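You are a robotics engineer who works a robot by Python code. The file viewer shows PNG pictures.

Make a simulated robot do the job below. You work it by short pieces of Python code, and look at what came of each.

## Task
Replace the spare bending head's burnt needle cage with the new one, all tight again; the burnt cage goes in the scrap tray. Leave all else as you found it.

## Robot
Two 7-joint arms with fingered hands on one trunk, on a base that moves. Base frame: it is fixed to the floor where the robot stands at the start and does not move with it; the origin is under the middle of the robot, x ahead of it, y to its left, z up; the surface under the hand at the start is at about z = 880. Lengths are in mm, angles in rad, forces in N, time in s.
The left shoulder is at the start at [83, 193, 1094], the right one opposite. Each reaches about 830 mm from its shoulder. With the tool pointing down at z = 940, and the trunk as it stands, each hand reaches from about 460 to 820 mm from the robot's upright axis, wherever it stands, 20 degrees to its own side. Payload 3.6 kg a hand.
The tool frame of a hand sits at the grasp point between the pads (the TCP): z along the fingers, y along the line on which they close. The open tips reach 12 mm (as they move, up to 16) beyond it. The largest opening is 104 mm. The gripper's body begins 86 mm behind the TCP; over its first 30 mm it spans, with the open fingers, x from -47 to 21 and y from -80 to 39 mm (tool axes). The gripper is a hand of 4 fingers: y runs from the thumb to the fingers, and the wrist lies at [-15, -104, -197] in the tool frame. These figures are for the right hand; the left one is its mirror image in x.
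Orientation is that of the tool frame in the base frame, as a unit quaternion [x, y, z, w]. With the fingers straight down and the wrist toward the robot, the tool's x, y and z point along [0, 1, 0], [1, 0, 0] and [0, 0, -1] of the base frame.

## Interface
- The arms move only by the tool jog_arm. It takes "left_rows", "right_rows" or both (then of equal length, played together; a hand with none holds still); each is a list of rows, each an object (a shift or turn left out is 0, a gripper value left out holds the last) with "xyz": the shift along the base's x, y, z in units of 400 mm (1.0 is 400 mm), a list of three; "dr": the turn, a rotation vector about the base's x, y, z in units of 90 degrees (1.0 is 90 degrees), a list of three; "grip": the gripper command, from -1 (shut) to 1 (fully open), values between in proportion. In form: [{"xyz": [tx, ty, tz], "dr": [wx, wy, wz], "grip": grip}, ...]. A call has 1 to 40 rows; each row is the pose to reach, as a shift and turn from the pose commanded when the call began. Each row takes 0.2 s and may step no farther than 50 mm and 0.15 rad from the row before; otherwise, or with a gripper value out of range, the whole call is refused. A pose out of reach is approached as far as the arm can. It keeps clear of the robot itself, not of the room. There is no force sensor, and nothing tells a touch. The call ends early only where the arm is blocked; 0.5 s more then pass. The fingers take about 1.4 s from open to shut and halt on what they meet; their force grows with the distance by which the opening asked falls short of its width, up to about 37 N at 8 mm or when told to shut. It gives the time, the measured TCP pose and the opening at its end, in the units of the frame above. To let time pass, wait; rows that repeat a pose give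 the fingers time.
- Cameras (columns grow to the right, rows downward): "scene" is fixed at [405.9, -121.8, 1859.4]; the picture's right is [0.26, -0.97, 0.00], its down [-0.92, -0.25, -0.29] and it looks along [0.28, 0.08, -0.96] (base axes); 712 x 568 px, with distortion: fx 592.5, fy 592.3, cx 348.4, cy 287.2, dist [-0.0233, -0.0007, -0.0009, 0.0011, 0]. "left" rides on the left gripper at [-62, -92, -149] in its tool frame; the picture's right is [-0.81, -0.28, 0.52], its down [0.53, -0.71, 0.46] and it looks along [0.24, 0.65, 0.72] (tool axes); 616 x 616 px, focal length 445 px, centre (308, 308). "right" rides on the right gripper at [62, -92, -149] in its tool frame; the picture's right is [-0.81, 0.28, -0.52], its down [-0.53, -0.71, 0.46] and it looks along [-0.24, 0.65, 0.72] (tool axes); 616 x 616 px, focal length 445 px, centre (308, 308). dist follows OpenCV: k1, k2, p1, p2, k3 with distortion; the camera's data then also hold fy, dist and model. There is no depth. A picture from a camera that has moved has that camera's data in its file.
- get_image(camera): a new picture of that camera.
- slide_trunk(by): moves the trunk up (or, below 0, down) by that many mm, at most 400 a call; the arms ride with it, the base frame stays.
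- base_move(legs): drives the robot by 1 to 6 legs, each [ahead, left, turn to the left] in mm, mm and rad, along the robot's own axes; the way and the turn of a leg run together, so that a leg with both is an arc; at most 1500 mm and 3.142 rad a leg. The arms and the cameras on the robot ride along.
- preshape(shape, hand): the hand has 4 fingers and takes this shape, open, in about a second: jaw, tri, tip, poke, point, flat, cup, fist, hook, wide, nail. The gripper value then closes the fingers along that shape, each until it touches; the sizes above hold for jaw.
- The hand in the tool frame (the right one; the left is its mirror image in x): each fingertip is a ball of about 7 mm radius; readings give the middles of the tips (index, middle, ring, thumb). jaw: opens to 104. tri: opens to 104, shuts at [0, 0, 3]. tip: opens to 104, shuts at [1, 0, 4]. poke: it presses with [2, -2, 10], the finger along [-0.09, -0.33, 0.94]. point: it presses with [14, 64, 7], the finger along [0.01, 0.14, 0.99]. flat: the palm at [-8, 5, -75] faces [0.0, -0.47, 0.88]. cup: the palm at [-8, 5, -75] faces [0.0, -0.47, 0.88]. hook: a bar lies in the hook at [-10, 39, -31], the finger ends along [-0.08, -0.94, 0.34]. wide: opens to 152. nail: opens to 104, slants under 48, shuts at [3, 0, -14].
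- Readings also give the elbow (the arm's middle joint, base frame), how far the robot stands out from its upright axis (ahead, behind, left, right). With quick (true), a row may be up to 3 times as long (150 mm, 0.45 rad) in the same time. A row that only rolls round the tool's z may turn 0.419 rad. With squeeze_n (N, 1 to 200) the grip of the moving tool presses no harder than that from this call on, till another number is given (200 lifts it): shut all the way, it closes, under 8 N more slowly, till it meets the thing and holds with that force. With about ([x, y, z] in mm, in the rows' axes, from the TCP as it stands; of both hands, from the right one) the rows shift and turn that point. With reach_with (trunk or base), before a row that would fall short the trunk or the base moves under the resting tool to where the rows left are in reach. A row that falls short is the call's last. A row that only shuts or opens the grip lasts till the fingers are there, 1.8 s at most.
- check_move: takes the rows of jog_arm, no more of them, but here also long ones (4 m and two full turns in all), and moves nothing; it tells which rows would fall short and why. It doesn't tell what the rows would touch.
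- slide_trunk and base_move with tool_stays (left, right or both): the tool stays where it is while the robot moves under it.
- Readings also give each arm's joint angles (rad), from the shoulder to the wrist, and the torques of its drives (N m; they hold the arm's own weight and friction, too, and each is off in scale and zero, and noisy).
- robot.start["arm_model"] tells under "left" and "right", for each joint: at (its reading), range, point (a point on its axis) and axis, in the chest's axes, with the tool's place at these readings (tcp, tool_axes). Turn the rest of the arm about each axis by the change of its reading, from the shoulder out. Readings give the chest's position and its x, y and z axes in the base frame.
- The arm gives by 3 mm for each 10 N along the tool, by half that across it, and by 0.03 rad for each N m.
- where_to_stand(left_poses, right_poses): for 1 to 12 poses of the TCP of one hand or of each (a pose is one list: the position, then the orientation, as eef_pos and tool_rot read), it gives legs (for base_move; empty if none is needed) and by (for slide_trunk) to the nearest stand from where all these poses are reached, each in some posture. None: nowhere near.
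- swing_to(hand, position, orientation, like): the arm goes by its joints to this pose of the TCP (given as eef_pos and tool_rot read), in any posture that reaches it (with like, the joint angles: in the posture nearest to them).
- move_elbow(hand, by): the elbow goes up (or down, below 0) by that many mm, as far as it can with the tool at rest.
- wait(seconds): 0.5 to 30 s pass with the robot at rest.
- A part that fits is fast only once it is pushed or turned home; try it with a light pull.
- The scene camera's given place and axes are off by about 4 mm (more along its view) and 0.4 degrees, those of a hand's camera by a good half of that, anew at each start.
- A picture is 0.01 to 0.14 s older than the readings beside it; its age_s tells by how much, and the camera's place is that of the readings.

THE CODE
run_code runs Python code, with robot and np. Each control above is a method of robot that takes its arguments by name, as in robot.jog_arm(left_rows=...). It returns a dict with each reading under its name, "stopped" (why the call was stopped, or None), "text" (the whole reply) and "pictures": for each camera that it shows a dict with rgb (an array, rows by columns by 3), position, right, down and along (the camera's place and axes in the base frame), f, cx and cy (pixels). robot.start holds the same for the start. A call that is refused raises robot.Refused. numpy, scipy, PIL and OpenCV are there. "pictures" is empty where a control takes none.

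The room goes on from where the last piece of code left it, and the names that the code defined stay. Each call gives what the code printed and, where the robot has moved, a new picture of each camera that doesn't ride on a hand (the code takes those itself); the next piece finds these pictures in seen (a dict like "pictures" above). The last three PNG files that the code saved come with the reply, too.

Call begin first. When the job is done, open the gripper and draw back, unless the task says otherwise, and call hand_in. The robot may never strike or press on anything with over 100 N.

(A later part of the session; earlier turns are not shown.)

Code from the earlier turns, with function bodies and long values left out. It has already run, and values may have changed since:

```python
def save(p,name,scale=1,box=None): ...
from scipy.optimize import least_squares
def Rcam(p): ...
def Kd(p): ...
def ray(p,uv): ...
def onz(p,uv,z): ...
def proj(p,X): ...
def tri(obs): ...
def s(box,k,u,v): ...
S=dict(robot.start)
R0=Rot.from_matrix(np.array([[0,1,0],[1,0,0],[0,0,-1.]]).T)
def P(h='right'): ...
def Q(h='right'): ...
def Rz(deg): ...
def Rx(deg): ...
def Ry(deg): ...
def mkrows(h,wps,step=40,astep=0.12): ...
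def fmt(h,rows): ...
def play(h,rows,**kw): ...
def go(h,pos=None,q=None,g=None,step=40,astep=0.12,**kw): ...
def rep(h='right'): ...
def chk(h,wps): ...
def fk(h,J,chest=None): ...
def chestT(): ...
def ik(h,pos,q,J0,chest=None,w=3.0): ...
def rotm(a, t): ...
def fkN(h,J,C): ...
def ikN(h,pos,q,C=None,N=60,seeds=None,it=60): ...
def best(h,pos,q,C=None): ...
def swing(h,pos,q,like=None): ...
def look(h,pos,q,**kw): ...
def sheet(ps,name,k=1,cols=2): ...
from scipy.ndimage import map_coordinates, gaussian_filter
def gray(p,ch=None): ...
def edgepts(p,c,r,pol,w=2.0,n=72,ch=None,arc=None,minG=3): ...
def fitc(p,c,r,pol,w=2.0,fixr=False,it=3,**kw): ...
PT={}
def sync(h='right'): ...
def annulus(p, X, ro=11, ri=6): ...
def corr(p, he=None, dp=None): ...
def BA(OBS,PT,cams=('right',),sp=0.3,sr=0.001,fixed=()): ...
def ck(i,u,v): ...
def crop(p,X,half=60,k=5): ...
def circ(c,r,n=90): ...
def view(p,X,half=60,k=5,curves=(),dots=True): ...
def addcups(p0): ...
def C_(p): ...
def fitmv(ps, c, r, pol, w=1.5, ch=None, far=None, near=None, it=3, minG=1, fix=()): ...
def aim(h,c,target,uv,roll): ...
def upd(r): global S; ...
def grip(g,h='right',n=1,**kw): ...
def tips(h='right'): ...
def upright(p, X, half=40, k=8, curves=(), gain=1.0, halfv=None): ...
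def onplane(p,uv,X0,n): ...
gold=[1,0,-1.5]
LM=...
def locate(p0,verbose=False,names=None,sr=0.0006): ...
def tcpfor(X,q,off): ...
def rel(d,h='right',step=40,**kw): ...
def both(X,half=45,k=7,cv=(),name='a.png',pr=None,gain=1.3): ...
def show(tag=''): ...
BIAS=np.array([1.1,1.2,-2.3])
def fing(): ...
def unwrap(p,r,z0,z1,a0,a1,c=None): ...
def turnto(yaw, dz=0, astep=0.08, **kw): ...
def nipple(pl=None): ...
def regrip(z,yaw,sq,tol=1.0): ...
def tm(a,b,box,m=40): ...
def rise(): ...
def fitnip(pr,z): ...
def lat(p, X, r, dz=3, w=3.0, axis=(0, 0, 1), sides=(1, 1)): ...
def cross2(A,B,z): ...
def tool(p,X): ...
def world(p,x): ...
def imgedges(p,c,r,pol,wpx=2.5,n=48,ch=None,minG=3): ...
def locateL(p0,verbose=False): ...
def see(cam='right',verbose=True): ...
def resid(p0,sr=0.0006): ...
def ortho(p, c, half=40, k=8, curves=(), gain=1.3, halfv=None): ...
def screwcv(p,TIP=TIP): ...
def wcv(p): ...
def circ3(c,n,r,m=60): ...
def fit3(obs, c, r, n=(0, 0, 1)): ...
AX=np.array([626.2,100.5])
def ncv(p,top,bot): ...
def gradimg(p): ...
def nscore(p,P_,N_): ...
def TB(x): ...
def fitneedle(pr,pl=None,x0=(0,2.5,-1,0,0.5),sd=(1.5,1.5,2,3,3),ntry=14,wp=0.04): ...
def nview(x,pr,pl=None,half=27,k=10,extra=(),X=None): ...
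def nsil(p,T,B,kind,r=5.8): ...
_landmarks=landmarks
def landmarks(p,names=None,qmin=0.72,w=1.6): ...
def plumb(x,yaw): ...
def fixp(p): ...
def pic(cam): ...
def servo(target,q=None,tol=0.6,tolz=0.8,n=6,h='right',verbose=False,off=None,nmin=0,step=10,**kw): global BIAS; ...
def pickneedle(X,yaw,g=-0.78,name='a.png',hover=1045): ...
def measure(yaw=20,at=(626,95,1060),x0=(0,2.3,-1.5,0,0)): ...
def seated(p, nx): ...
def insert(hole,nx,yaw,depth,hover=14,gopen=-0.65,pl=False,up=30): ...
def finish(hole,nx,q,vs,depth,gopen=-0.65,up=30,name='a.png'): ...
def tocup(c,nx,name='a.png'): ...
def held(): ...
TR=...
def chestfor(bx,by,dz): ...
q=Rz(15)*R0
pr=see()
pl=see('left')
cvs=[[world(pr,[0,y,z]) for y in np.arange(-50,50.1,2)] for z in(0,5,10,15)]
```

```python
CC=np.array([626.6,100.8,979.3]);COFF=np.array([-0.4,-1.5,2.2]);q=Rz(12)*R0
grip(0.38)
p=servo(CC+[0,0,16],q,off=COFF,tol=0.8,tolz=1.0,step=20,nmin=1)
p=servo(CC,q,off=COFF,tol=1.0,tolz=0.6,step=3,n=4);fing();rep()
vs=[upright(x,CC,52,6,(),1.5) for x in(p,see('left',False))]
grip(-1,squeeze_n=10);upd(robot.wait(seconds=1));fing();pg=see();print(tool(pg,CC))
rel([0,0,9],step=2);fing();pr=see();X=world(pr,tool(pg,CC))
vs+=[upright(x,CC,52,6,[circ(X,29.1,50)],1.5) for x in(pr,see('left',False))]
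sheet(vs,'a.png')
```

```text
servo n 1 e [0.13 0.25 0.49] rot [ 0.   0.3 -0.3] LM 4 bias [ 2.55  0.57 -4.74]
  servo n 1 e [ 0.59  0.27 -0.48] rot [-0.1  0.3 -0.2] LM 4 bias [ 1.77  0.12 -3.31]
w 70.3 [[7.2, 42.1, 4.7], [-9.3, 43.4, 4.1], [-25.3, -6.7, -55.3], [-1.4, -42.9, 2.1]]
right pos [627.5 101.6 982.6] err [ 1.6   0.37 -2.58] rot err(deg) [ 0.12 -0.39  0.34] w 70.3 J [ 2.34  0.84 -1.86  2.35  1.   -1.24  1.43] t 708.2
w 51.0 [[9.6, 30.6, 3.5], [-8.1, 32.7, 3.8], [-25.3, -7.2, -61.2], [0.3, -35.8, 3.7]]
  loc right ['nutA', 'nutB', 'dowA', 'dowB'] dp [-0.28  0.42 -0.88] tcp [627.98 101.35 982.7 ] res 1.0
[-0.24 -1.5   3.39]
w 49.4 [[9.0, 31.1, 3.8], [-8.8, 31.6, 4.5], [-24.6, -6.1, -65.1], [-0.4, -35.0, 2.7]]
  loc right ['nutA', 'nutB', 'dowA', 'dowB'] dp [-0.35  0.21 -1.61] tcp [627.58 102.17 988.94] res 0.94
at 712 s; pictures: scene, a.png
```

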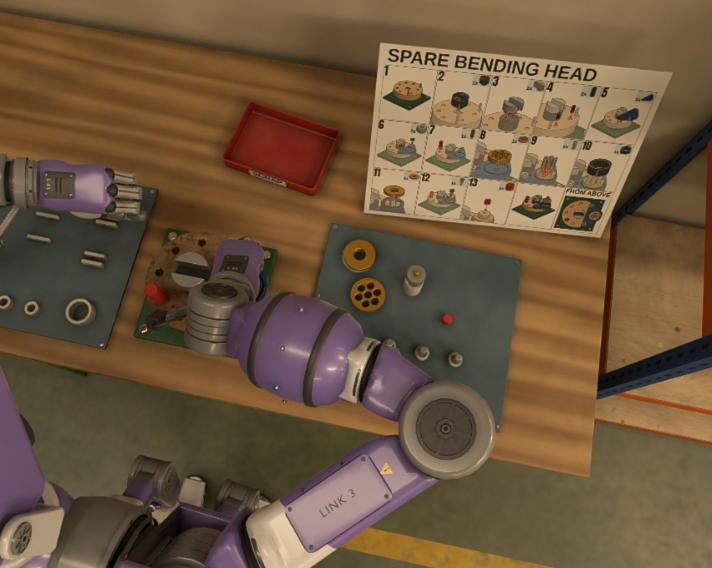

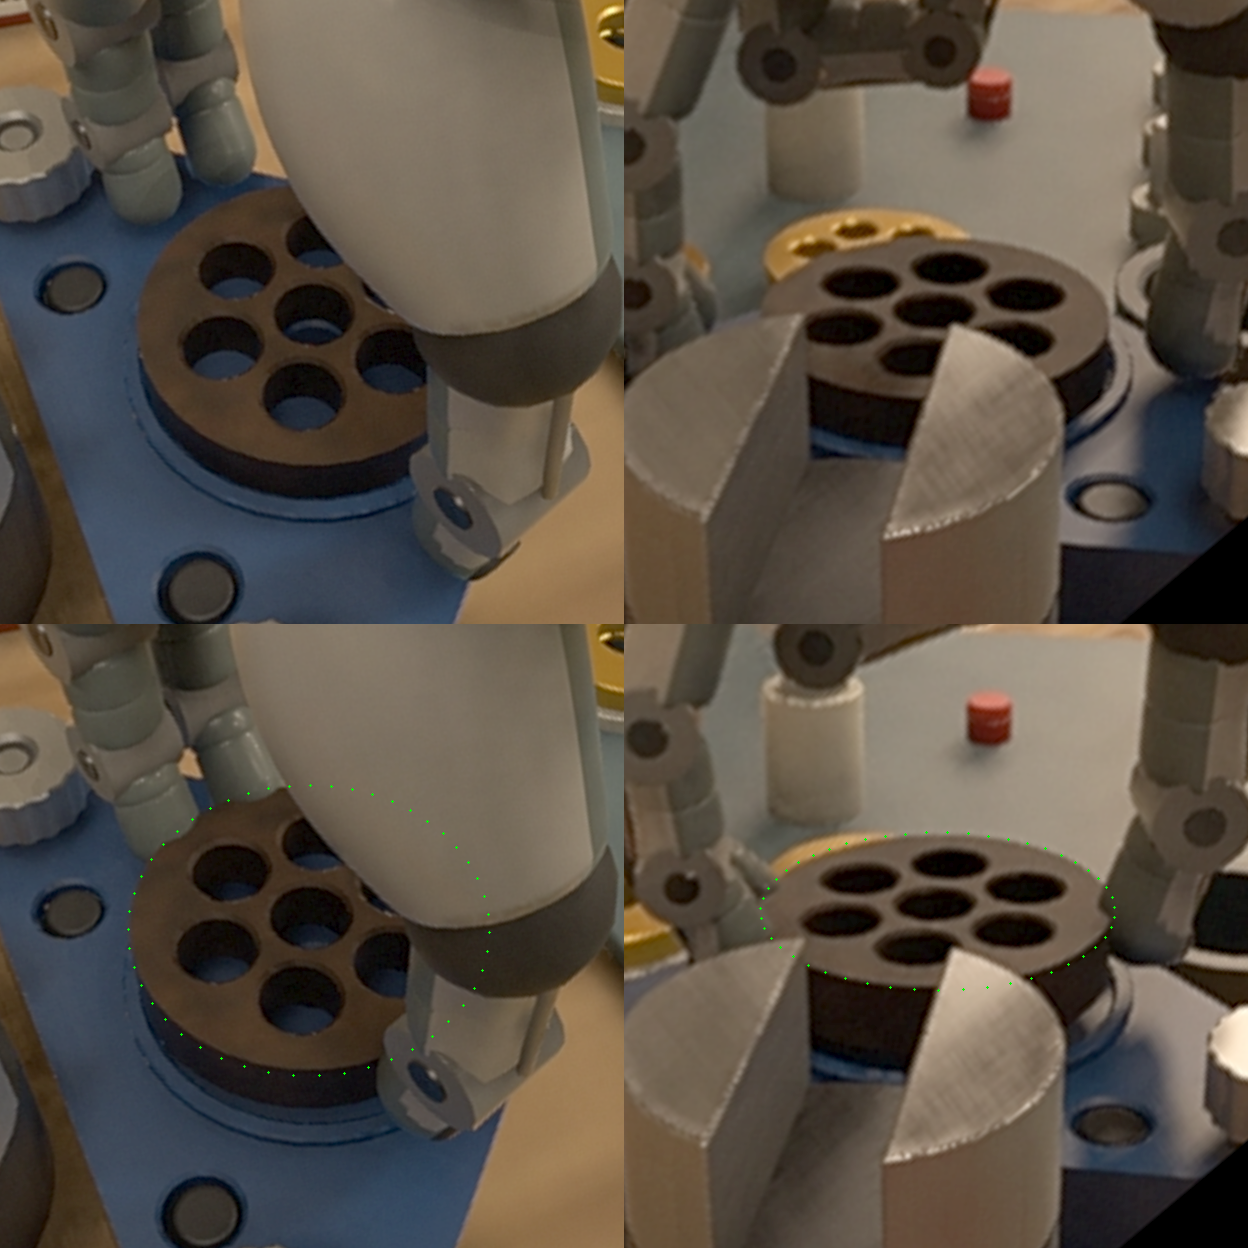

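```python
def handview(p,c=(0,-1.5,3),half=38,k=10):
    return upright(p,world(p,c),half,k,(),1.6)
def creep(p1,p2,box=(200,250,460,520)):
    a=handview(p1)['rgb'];b=handview(p2)['rgb'];d,m=tm(a,b,box,30);return d/10,round(m,2)
p1=see('right',False)
for k in range(3):
    rel([0,0,6],step=3);rel([0,0,-6],step=3);upd(robot.wait(seconds=2));p2=see('right',False);print(creep(p1,p2));fing()
sheet([handview(p1),handview(p2)],'a.png',0.8)
```

```text
(array([0.4, 0.4]), 0.97)
w 49.6 [[9.0, 31.1, 3.8], [-8.8, 31.6, 4.5], [-25.2, -3.2, -66.3], [-0.3, -35.5, 3.8]]
(array([0.4, 0.4]), 0.97)
w 49.6 [[9.0, 31.1, 3.8], [-8.8, 31.6, 4.5], [-25.2, -3.2, -66.3], [-0.3, -35.5, 3.8]]
(array([0.4, 0.4]), 0.97)
w 49.6 [[9.0, 31.1, 3.8], [-8.8, 31.6, 4.5], [-25.2, -3.2, -66.3], [-0.3, -35.5, 3.8]]
at 722 s; pictures: scene, a.png
```

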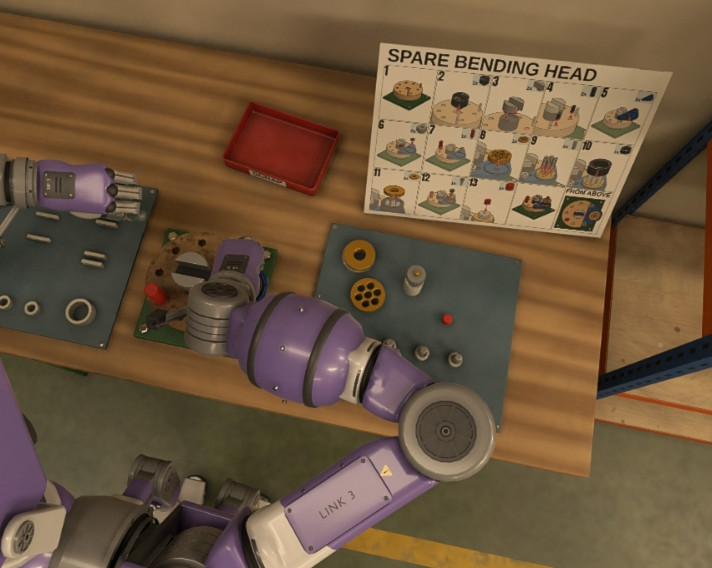

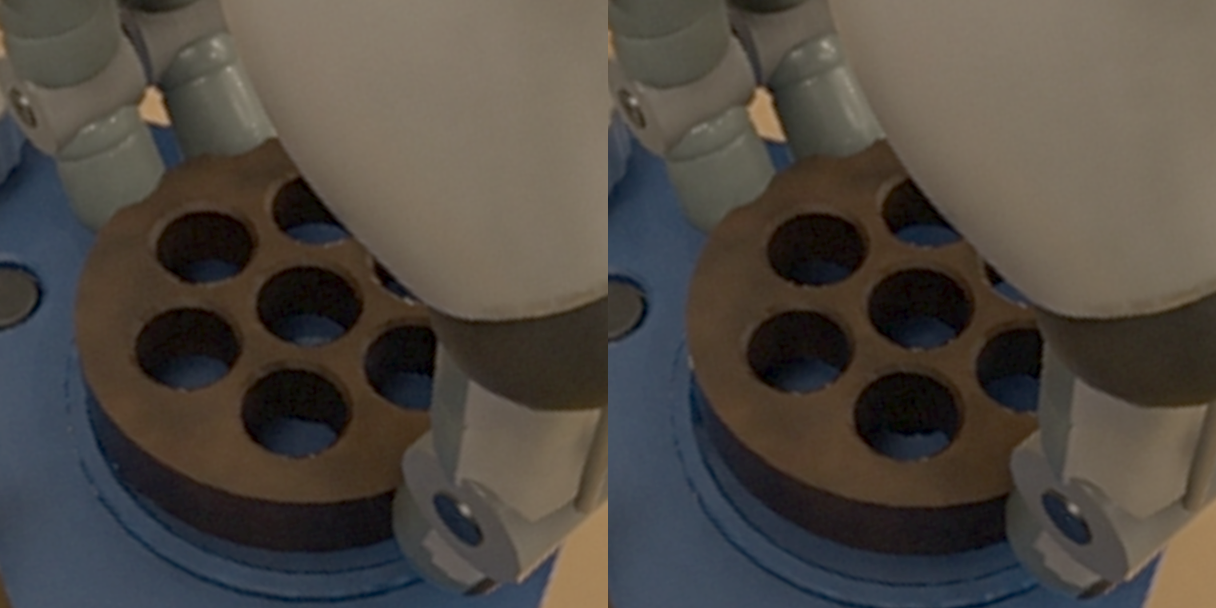

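```python
q=Rz(22)*R0
print(chk('right',[((740,70,1008),q),((800,90,955),q),((914,125,945),q),((914,125,901),q)]))
rel([0,0,18],step=6)
play('right',mkrows('right',[((740,75,1010),q),((800,90,958),q)],step=15));fing();print(S['right_elbow'],creep(p1,see('right',False)))
go('right',[913,125,945],step=15);rep();fing();print(S['right_elbow'])
p=see('right',False);print(creep(p1,p))
rim=np.concatenate([np.linspace(TR[i],TR[(i+1)%4],30) for i in range(4)])
save(upright(p,[914,125,900],95,5,[rim,circ([*world(p,[0,-1.5,0])[:2],884],29)],1.4),'a.png')
```

```text
every row is in reach
right fingertips at the last pose, as now bent (base frame): [[941.0, 144.0, 894.0], [948.0, 128.0, 894.0], [921.0, 100.0, 964.0], [882.0, 111.0, 895.0]]
w 49.8 [[8.6, 30.0, 4.3], [-8.0, 30.8, 4.7], [-25.2, -3.2, -66.3], [-1.0, -35.7, 2.6]]
[510.8, -171.0, 1197.3] (array([ 0.3, -0.1]), 0.61)
right pos [913.9 124.5 941.2] err [ 0.9 -0.5 -3.8] rot err(deg) [ 0.13 -0.22  0.17] w 49.8 J [ 2.04  0.23 -1.69  0.74  1.55 -0.83  0.17] t 728.3
w 49.8 [[8.6, 30.0, 4.3], [-8.0, 31.7, 2.8], [-25.2, -3.2, -66.3], [0.6, -36.4, 3.1]]
[559.4, -44.8, 1163.8]
(array([0.3, 0.2]), 0.62)
at 728 s; pictures: scene, a.png
```

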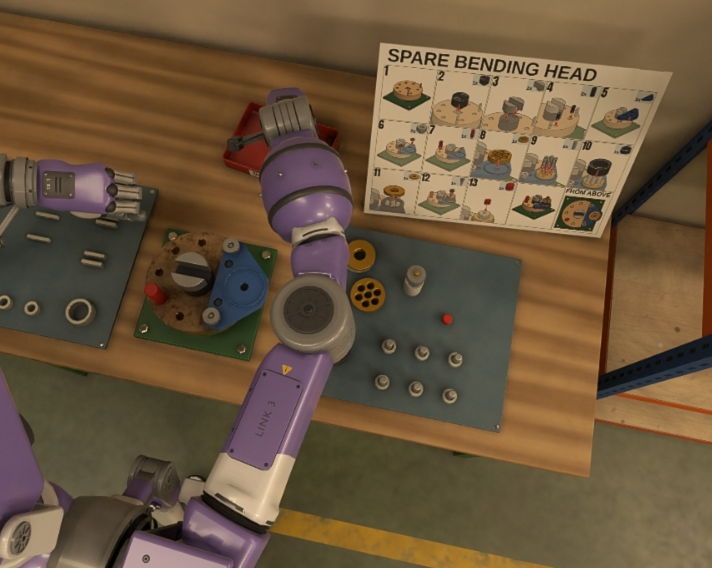

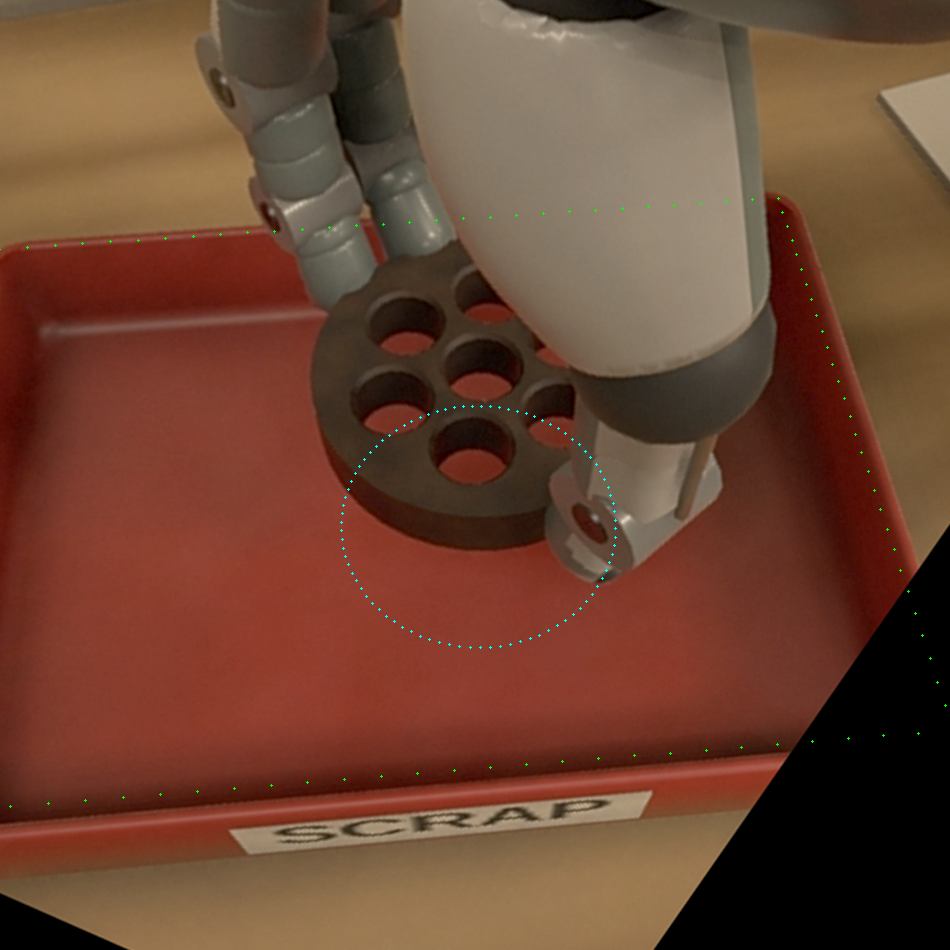

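```python
rel([0,0,-32],step=8);z=P()[2];print(P())
rel([0,0,899-z],step=2.5);rep();fing();print(S['right_elbow'])
grip(0.3);upd(robot.wait(seconds=0.5));fing()
rel([0,0,50],step=10);p=see('right',False)
save(upright(p,[914,125,900],95,4,[rim],1.4),'a.png')
play('right',mkrows('right',[((800,80,1010),q),((680,40,1060),q)],step=30))
p=see();save(upright(p,[*AX,968],50,8,[circ([*AX,967],6,20)],1.6),'b.png')
```

```text
[914.6 124.4 909.9]
right pos [914.9 123.6 899.1] err [ 1.9 -1.4 -3. ] rot err(deg) [ 0.22 -0.29  0.17] w 49.7 J [ 1.97  0.2  -1.73  0.69  1.56 -0.75  0.15] t 730.8
w 49.7 [[8.1, 30.4, 3.8], [-8.9, 31.6, 3.0], [-25.2, -3.2, -66.3], [0.6, -36.4, 3.1]]
[558.6, -39.0, 1143.5]
w 67.9 [[9.1, 39.7, 4.8], [-8.9, 41.8, 4.0], [-24.7, -6.6, -55.5], [0.9, -42.4, 3.5]]
  loc right ['nutB', 'dowB'] dp [-0.59  0.48  0.45] tcp [ 681.59   40.65 1057.3 ] res 0.51
at 737 s; pictures: scene, a.png, b.png
```

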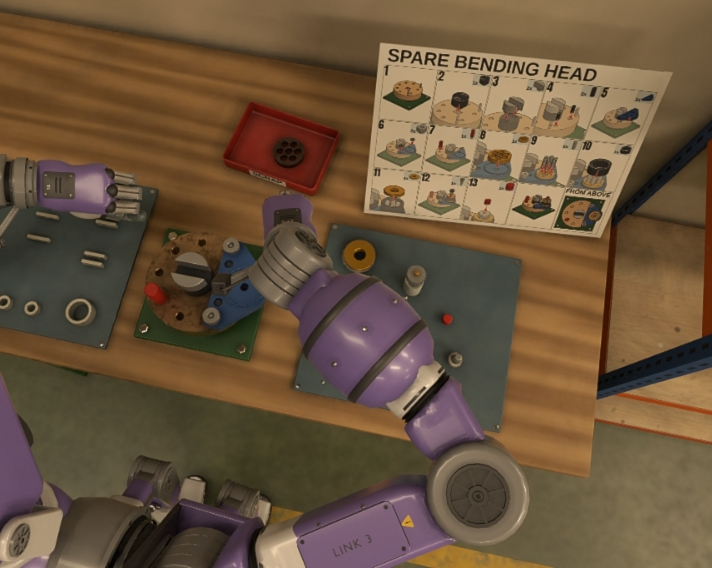

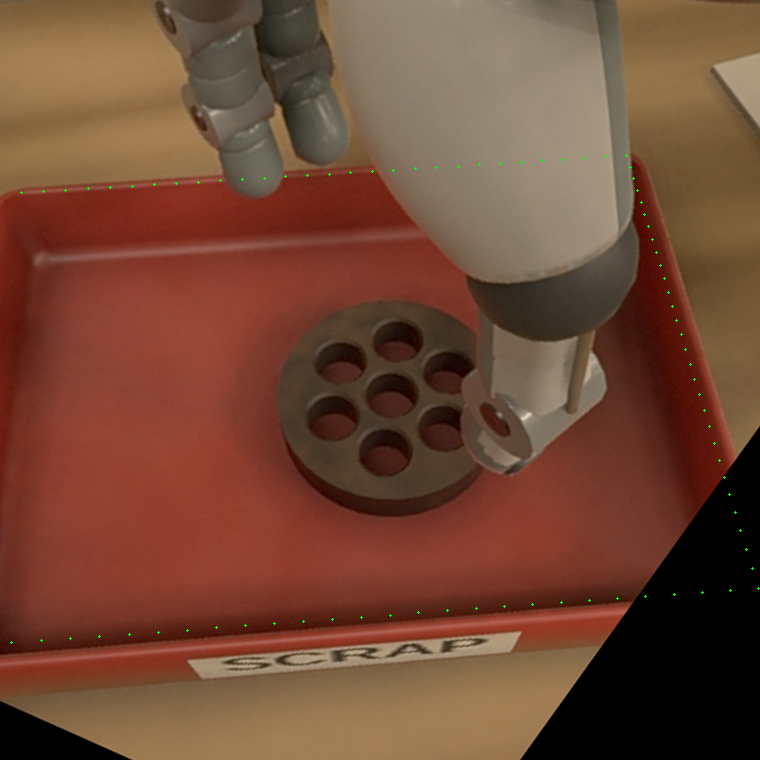

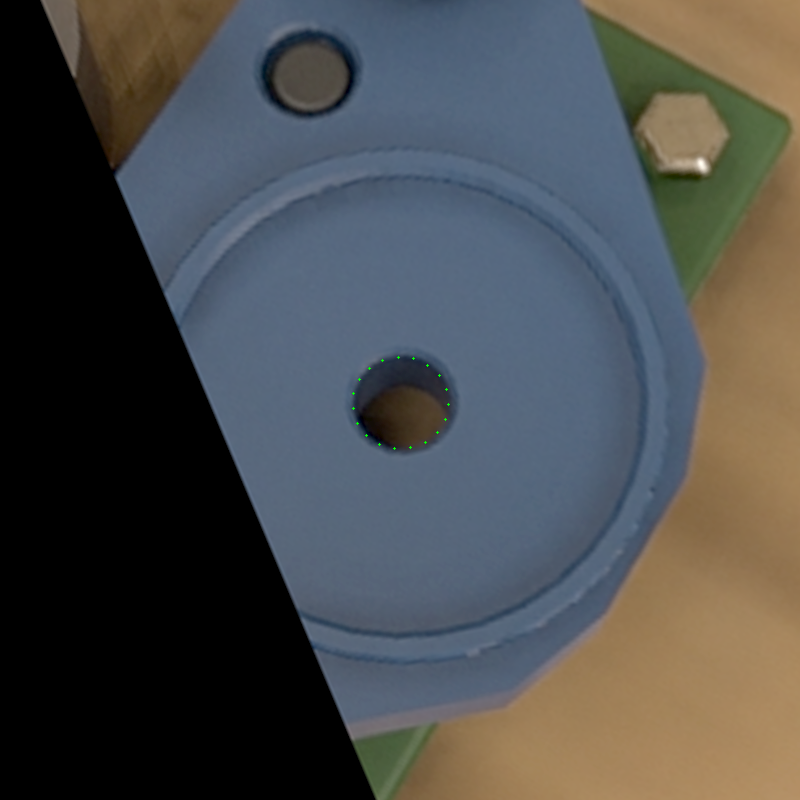

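```python
r=upd(robot.slide_trunk(by=70,tool_stays='both'))
r=upd(robot.base_move(legs=[[-97,-42,0]],tool_stays='both'));print(S['robot x, y, heading'],S['chest position'],S['right_elbow']);rep();rep('left')
nv=[]
for pos,yaw in[((615,60,1035),15),((635,50,1035),55),((610,85,1040),-25)]:
    go('right',pos,Rz(yaw)*R0,step=30);upd(robot.wait(seconds=0.5));nv.append(see())
pl=see('left')
for n in('dowA','dowB'):
    x,qq=fitmv(nv,PT[n],6.35,1,1.5,ch=[0,0,1]);print(n,x,qq,PT[n])
h1=fitmv(nv,[*AX,967],6.3,1,1.5,ch=[0,0,1]);print('hole',h1)
h2=fitmv(nv,[*AX,969],30,1,1.5,ch=[0,0,1],near=90);print('seat inner near',h2)
sheet([upright(p,[*AX,968],42,7,[circ(h1[0][:3],h1[0][3],20),circ([*h1[0][:2],969],30),circ([*h1[0][:2],969],33)],1.5) for p in nv+[pl]],'a.png')
```

```text
[77.1, 149.5, -0.003] [105.0, 149.3, 1257.6] [384.6, -212.4, 1302.0]
right pos [ 679.3   42.2 1056.7] err [-0.7  2.2 -3.3] rot err(deg) [ 0.25 -0.45  0.17] w 67.9 J [ 2.13  0.66 -1.9   1.58  1.35 -0.83  0.68] t 741.6
left pos [ 678.   255.5 1077.3] err [-0.49  1.45  0.78] rot err(deg) [ 0.08 -0.15  0.39] w 0.0 J [ 1.63  0.84 -1.33  1.41 -0.76  0.73  1.61] t 741.6
  loc right ['nutA', 'nutB', 'dowA', 'dowB'] dp [-0.52  0.78  0.31] tcp [ 615.3    62.87 1030.32] res 0.77
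  loc right ['nutA', 'nutB', 'dowA', 'dowB'] dp [-1.92 -0.33 -1.09] tcp [ 635.38   53.1  1031.64] res 0.94
  loc right ['nutA', 'nutB', 'dowA', 'dowB', 'c1', 'c3'] dp [-0.61  0.52 -0.34] tcp [ 608.96   89.1  1035.74] res 0.97
  locL n 10 dp [-0.16 -1.85 -1.18] [ 0.07  0.06 -0.02] res 0.1
dowA [592.24 132.41 966.86   6.34] 0.85 [591.79 132.37 966.81]
dowB [656.33 136.47 966.76   6.32] 0.9 [656.03 136.52 966.77]
hole (array([626.37, 100.4 , 966.82,   6.28]), 0.89)
seat inner near (array([626.49, 100.51, 970.22,  30.29]), 0.87)
at 748 s; pictures: scene, a.png
```

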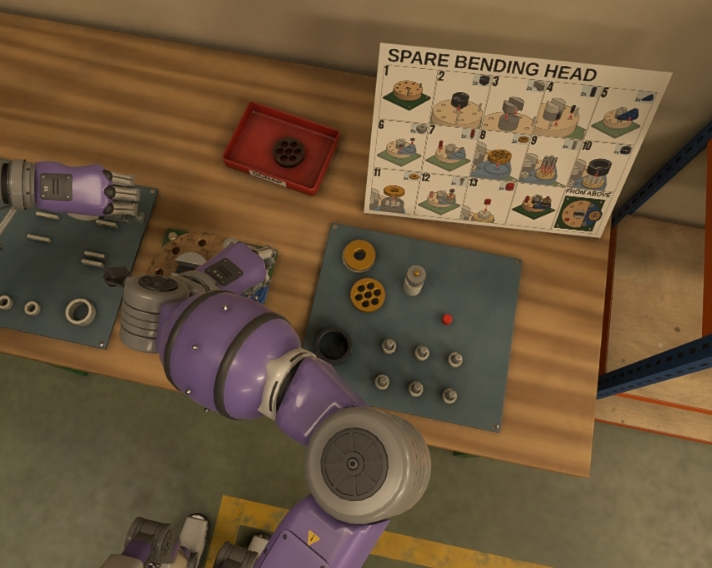

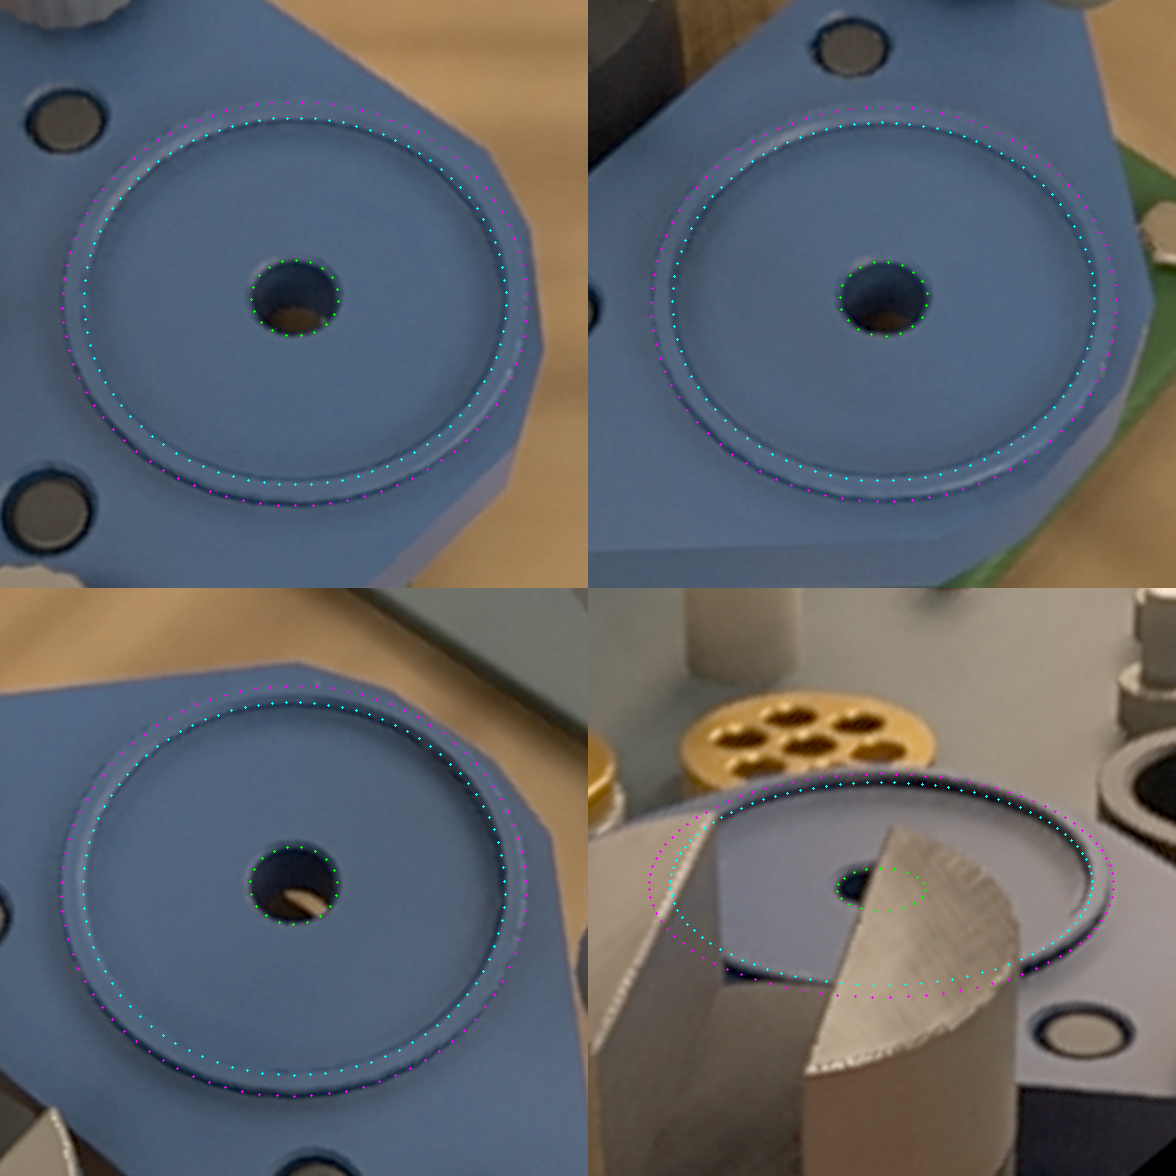

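```python
for n in('dowA','dowB'): PT[n]=fitmv(nv,PT[n],6.35,1,1.5,ch=[0,0,1])[0][:3]
AX=np.array([626.4,100.45])
def holes(p,c,z,a0=None,ch=gold):
    # fit of the seven holes: returns centre, angle
    g=gray(p,[1,0.3,0]);best_=None
    def pts(x): return [np.r_[x[:2],z]]+[np.r_[x[:2]+16*np.array([np.cos(t),np.sin(t)]),z] for t in x[2]+np.radians(np.arange(6)*60)]
    def sc_(x):
        H=pts(x);a=proj(p,np.concatenate([circ(h,5.6,13)[:-1] for h in H]));b=proj(p,np.concatenate([circ(h,7.7,13)[:-1] for h in H]))
        return np.clip(map_coordinates(g,[b[:,1],b[:,0]],order=1)-map_coordinates(g,[a[:,1],a[:,0]],order=1),-10,70).mean()
    A=np.arange(0,60,3) if a0 is None else a0+np.arange(-9,10,3)
    x=max(([c[0]+dx,c[1]+dy,np.radians(a)] for dx in np.arange(-3,3.1,1) for dy in np.arange(-3,3.1,1) for a in A),key=lambda x:sc_(np.array(x)))
    x=np.array(x);C=[];K=[]
    for k,h in enumerate(pts(x)):
        f=fitc(p,h,6.5,1,1.3,ch=[1,0.3,0],fixr=True,minG=8)
        if f is not None and f[2]>0.4: C.append(f[0][:2]);K.append(k)
    C=np.array(C)
    if len(K)>=2:
        s_=least_squares(lambda x:(np.array(pts(x))[K,:2]-C).ravel(),x,loss='soft_l1',f_scale=0.2);x=s_.x;e=np.abs(s_.fun).max()
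    else: e=None
    print('  holes c',x[:2],'ang',np.degrees(x[2]).round(1),'n',K,'maxres',e)
    return np.array(pts(x)),np.degrees(x[2])
q=Rz(-12)*R0
go('right',[650,-20,1040],q,step=35)
go('right',[680,-110,985],q,g=0.35,step=30);upd(robot.wait(seconds=0.5));p=see()
H,ang=holes(p,[687.3,-86.1],896.5);print(fitc(p,[687.3,-86.1,896.5],28.9,-1,2,ch=gold))
save(ortho(p,[687.3,-86.1,896.5],60,7,[np.concatenate([circ(h,6.5,20) for h in H]),circ(H[0],29)],1.3),'a.png')
```

```text
loc right [] dp [0. 0. 0.] tcp [ 679.32 -108.42  980.49] res None
  holes c [686.37 -86.01] ang -0.1 n [0, 1, 2, 3, 4, 5, 6] maxres 0.17678897949713246
(array([686.85, -85.92, 896.5 ]), np.float64(28.7137544042397), np.float64(0.7638888888888888))
at 751 s; pictures: scene, a.png
```

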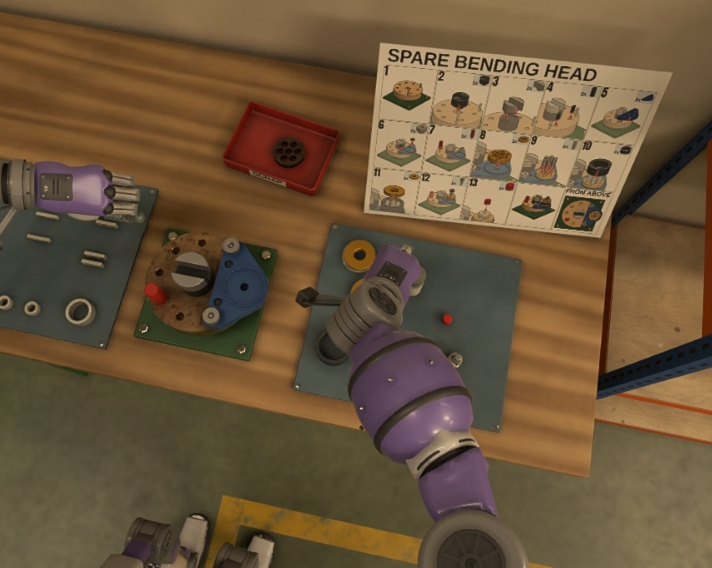

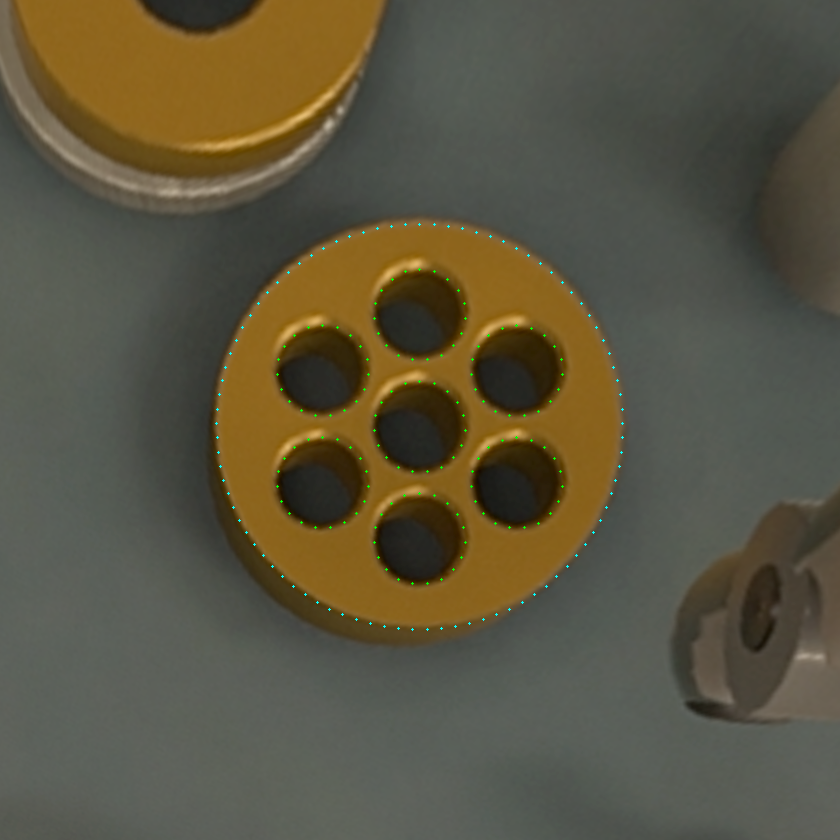

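```python
PT['gcage']=np.array([687.1,-86.0,896.5]);LM['gcage']=(28.8,-1,gold)
_lm2=landmarks
def landmarks(p,names=None,qmin=0.72,w=1.6):
    names=list(names or LM)
    return _lm2(p,[n for n in names if n[0]!='g'],qmin,w)+(_landmarks(p,[n for n in names if n[0]=='g'],0.35,w) if any(n[0]=='g' for n in names) else [])
q=Rz(-16)*R0;COFF=np.array([-0.4,-1.5,2.0]);grip(0.38)
p=servo(PT['gcage']+[0,0,16],q,off=COFF,tol=0.8,tolz=1.0,step=15,nmin=2)
p=servo(PT['gcage'],q,off=COFF,tol=1.0,tolz=0.7,step=3,n=4);fing();rep()
a=upright(p,PT['gcage'],50,7,[circ(PT['gcage'],29)],1.3)
grip(-1,squeeze_n=10);upd(robot.wait(seconds=1.5));fing();pg=see();print(tool(pg,PT['gcage']))
LM.pop('gcage')
rel([0,0,9],step=2);fing();p1=see('right',False)
for k in range(2):
    rel([0,0,6],step=3);rel([0,0,-6],step=3);upd(robot.wait(seconds=2));p2=see('right',False);print(creep(p1,p2));fing()
sheet([a,upright(p2,PT['gcage'],50,7,[circ(world(p2,tool(pg,PT['gcage'])),29)],1.3)],'a.png')
```

```text
servo n 2 e [-0.25  0.58 -0.7 ] rot [ 0.   0.2 -0.2] LM 0 bias [-0.32  2.88 -4.48]
  servo n 2 e [-0.37  0.05  0.14] rot [ 0.1  0.4 -0.2] LM 1 bias [ 0.32  2.7  -4.14]
w 70.8 [[9.8, 42.3, 4.3], [-7.8, 41.7, 3.3], [-24.7, -6.6, -55.5], [0.3, -42.9, 3.5]]
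right pos [690.2 -86.3 899.4] err [ 1.77  2.42 -3.24] rot err(deg) [-0.05 -0.32  0.31] w 70.8 J [ 1.89  0.7  -2.07  1.47  0.85 -0.85  1.49] t 757.8
w 50.3 [[9.4, 31.3, 3.6], [-8.1, 30.5, 4.5], [-25.0, -6.3, -64.3], [-0.6, -36.8, 2.9]]
  loc right ['gcage'] dp [ 0.57 -0.07  0.26] tcp [689.28 -85.96 898.68] res 0.03
[-0.63 -2.1   2.16]
w 50.1 [[9.4, 31.3, 3.6], [-8.1, 30.5, 4.5], [-24.2, -5.2, -65.0], [-0.6, -36.8, 2.9]]
(array([ 0.2, -0.1]), 0.99)
w 50.1 [[9.4, 31.3, 3.6], [-8.6, 31.4, 4.3], [-24.9, -4.0, -65.4], [-0.6, -36.8, 2.9]]
(array([ 0.2, -0.1]), 0.99)
w 50.1 [[9.4, 31.3, 3.6], [-8.6, 31.4, 4.3], [-24.9, -4.0, -65.4], [-0.6, -36.8, 2.9]]
at 768 s; pictures: scene, a.png
```

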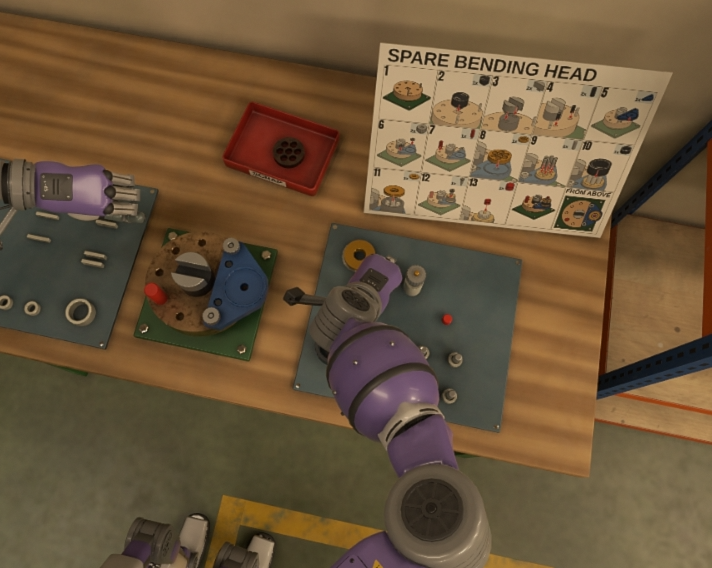

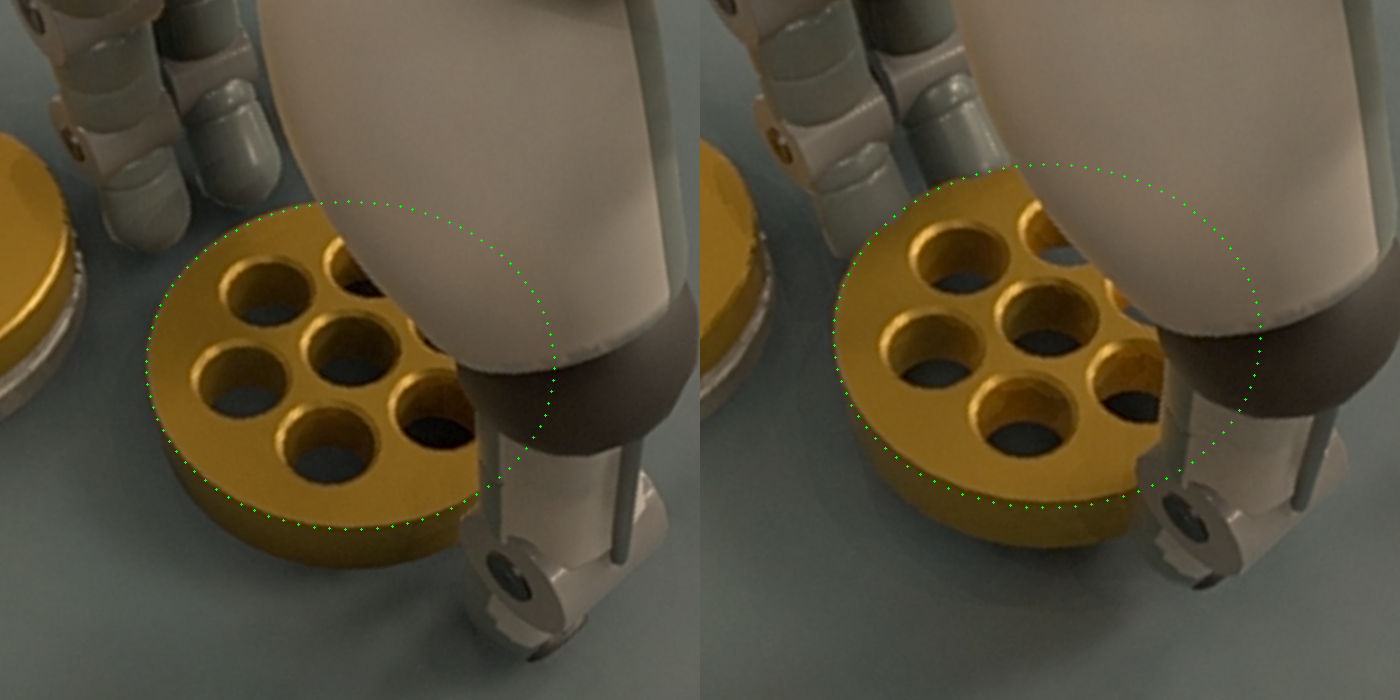

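```python
q=Rz(18)*R0
play('right',mkrows('right',[((685,-70,960),None),((670,-30,1015),Rz(0)*R0),((627,100,1020),q)],step=15,astep=0.06));fing()
upd(robot.wait(seconds=0.5));pr=see();pl=see('left');print(creep(p1,pr))
def ringfit(obs,c,r,n=(0,0,1),it=4,wpx=(4,2.5,1.5,1.5)):
    # obs: (picture, depth below the top, radius, arc (deg from 'toward camera'), channel)
    x=np.r_[c,n[0]/n[2],n[1]/n[2]].astype(float)
    def model(x,p,dz,rr_,arc,m=40):
        nn=np.r_[x[3:],1];nn/=np.linalg.norm(nn);t=p['position']-x[:3];t-=nn*(t@nn);t/=np.linalg.norm(t);u=np.cross(nn,t)
        th=np.radians(np.linspace(*arc,m));d=np.outer(np.cos(th),t)+np.outer(np.sin(th),u);return x[:3]-dz*nn+rr_*d,d
    for k in range(it):
        E=[]
        for p,dz,rr_,arc,ch in obs:
            C,d=model(x,p,dz,rr_,arc);uv=proj(p,C);t=np.gradient(uv,axis=0);nn=np.c_[t[:,1],-t[:,0]];nn/=np.linalg.norm(nn,axis=1)[:,None]
            ts=np.arange(-wpx[k],wpx[k]+.01,.1);U=uv[:,None]+ts[None,:,None]*nn[:,None];g=gaussian_filter(gray(p,ch),0.5)
            v=map_coordinates(g,[U[...,1],U[...,0]],order=3,mode='nearest');dd=np.abs(np.gradient(v,axis=1))*10;i=dd.argmax(1);kk=np.arange(len(i))
            ok=(i>0)&(i<len(ts)-1)&(dd[kk,i]>2);E.append((U[kk,i],nn,ok))
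        def f(x): return np.concatenate([(((proj(o[0],model(x,*o[:4])[0])-U)*nn).sum(1))[ok] for o,(U,nn,ok) in zip(obs,E)]+[x[3:]*3])
        s_=least_squares(f,x,loss='cauchy',f_scale=0.4,x_scale=[1,1,1,.03,.03]);x=s_.x
    nn=np.r_[x[3:],1];nn/=np.linalg.norm(nn);print('  ringfit',x[:3],'tilt',np.degrees(x[3:]),'inl',np.mean(np.abs(s_.fun)<0.6).round(2),len(s_.fun))
    return x[:3],nn,[[model(x,*o[:4])[0] for o in obs if o[0] is p] for p in(obs[0][0],obs[-1][0])]
c0_=world(pr,[-0.6,-2.1,2])
c,n_,cv=ringfit([(pr,0,28.9,(-165,35),[1,.3,0]),(pr,12,28.9,(-70,25),gold),(pl,0,28.9,(-70,70),[1,.3,0]),(pl,0,28.9,(110,250),gold),(pl,12,28.9,(-70,70),gold)],c0_,29)
GT=tool(pr,c);GN=pr['Q'].inv().apply(n_);print(GT,GN)
sheet([upright(p,c,42,8,cc_,1.4) for p,cc_ in zip((pr,pl),cv)],'a.png')
```

```text
w 50.4 [[9.4, 31.3, 3.6], [-8.6, 31.4, 4.3], [-24.9, -4.0, -65.4], [-0.6, -36.8, 2.9]]
  loc right ['nutA', 'nutB', 'dowA', 'dowB'] dp [-0.08 -1.09 -0.2 ] tcp [ 625.57  102.73 1015.13] res 0.42
  locL n 10 dp [-0.12 -2.08 -1.44] [ 0.04  0.04 -0.03] res 0.18
(array([-0.1, -0.1]), 0.82)
  ringfit [ 624.57  101.65 1012.72] tilt [-0.33 -0.42] inl 0.95 196
[-0.73 -1.31  2.39] [-0.  0. -1.]
at 773 s; pictures: scene, a.png
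```

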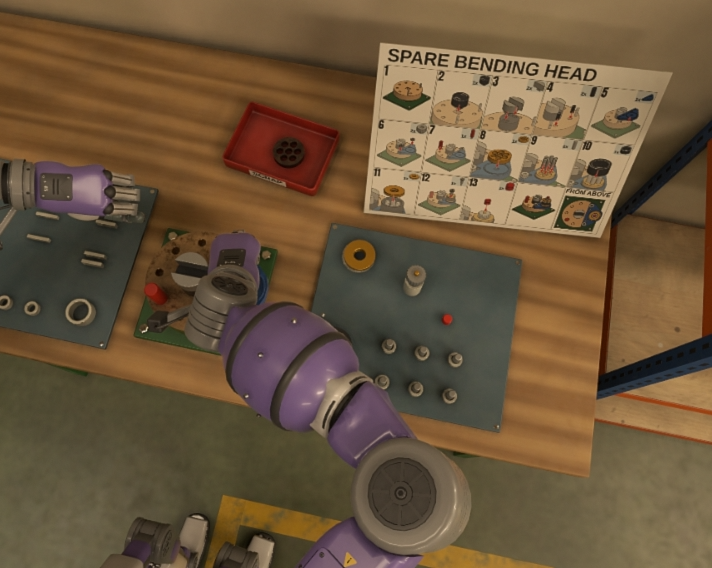

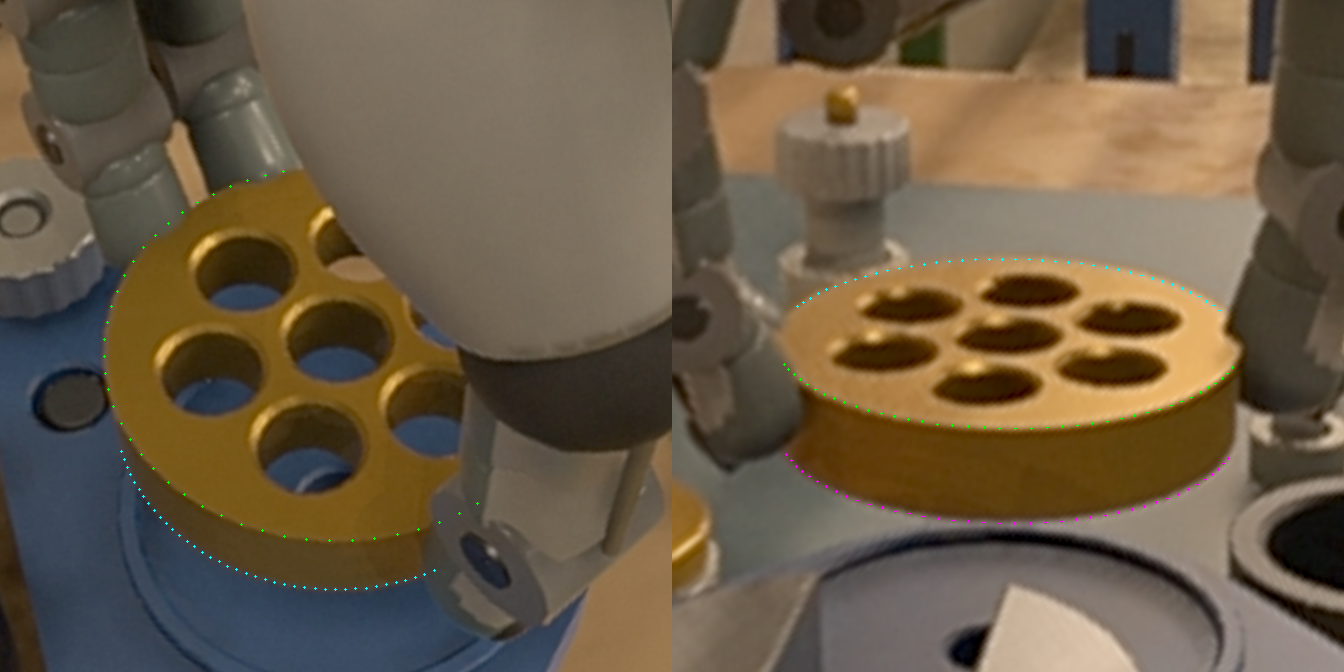

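```python
p=servo([*AX,990],q,off=GT,tol=0.8,tolz=1.0,step=8)
p=servo([*AX,984],q,off=GT,tol=0.5,tolz=0.8,step=2,n=6,verbose=True)
go('right',np.r_[AX,979.3]-q.apply(GT)-BIAS,step=1.5);pr=see();pl=see('left');print(world(pr,GT));fing()
c,n_,cv=ringfit([(pr,0,28.9,(-165,35),[1,.3,0]),(pl,0,28.9,(110,250),gold)],world(pr,GT),29)
sheet([upright(p,c,45,7.5,cc_,1.4) for p,cc_ in zip((pr,pl),cv)],'a.png')
```

```text
servo n 4 e [0.4  0.43 0.2 ] rot [-0.3  0.4 -0.1] LM 4 bias [ 0.28  3.07 -3.95]
  servo e [ 0.25  0.58 -0.37] rot [-0.4  0.3 -0.1] ['nutA', 'nutB', 'dowA', 'dowB']
  servo e [-0.79 -0.89  0.89] rot [-0.44  0.33 -0.04] ['nutA', 'nutB', 'dowA', 'dowB']
  servo e [-0.86 -0.71  0.27] rot [-0.34  0.41 -0.11] ['nutA', 'nutB', 'dowA', 'dowB']
  servo e [ 0.24 -0.35 -0.03] rot [-0.36  0.3   0.  ] ['nutA', 'nutB', 'dowA', 'dowB']
  servo n 3 e [ 0.24 -0.35 -0.03] rot [-0.4  0.3  0. ] LM 4 bias [ 0.66  3.3  -4.13]
  loc right ['nutA', 'nutB', 'dowA', 'dowB'] dp [1.14 0.87 0.68] tcp [627.36 101.41 984.2 ] res 0.39
  locL n 9 dp [-0.31 -2.13 -1.52] [0.02 0.02 0.01] res 0.16
[626.37 100.33 981.79]
w 50.7 [[8.9, 31.7, 3.9], [-7.4, 31.8, 4.0], [-24.9, -4.0, -65.4], [0.1, -35.9, 3.4]]
  ringfit [626.4  100.62 981.49] tilt [-1.34 -0.47] inl 0.91 76
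at 781 s; pictures: scene, a.png
```

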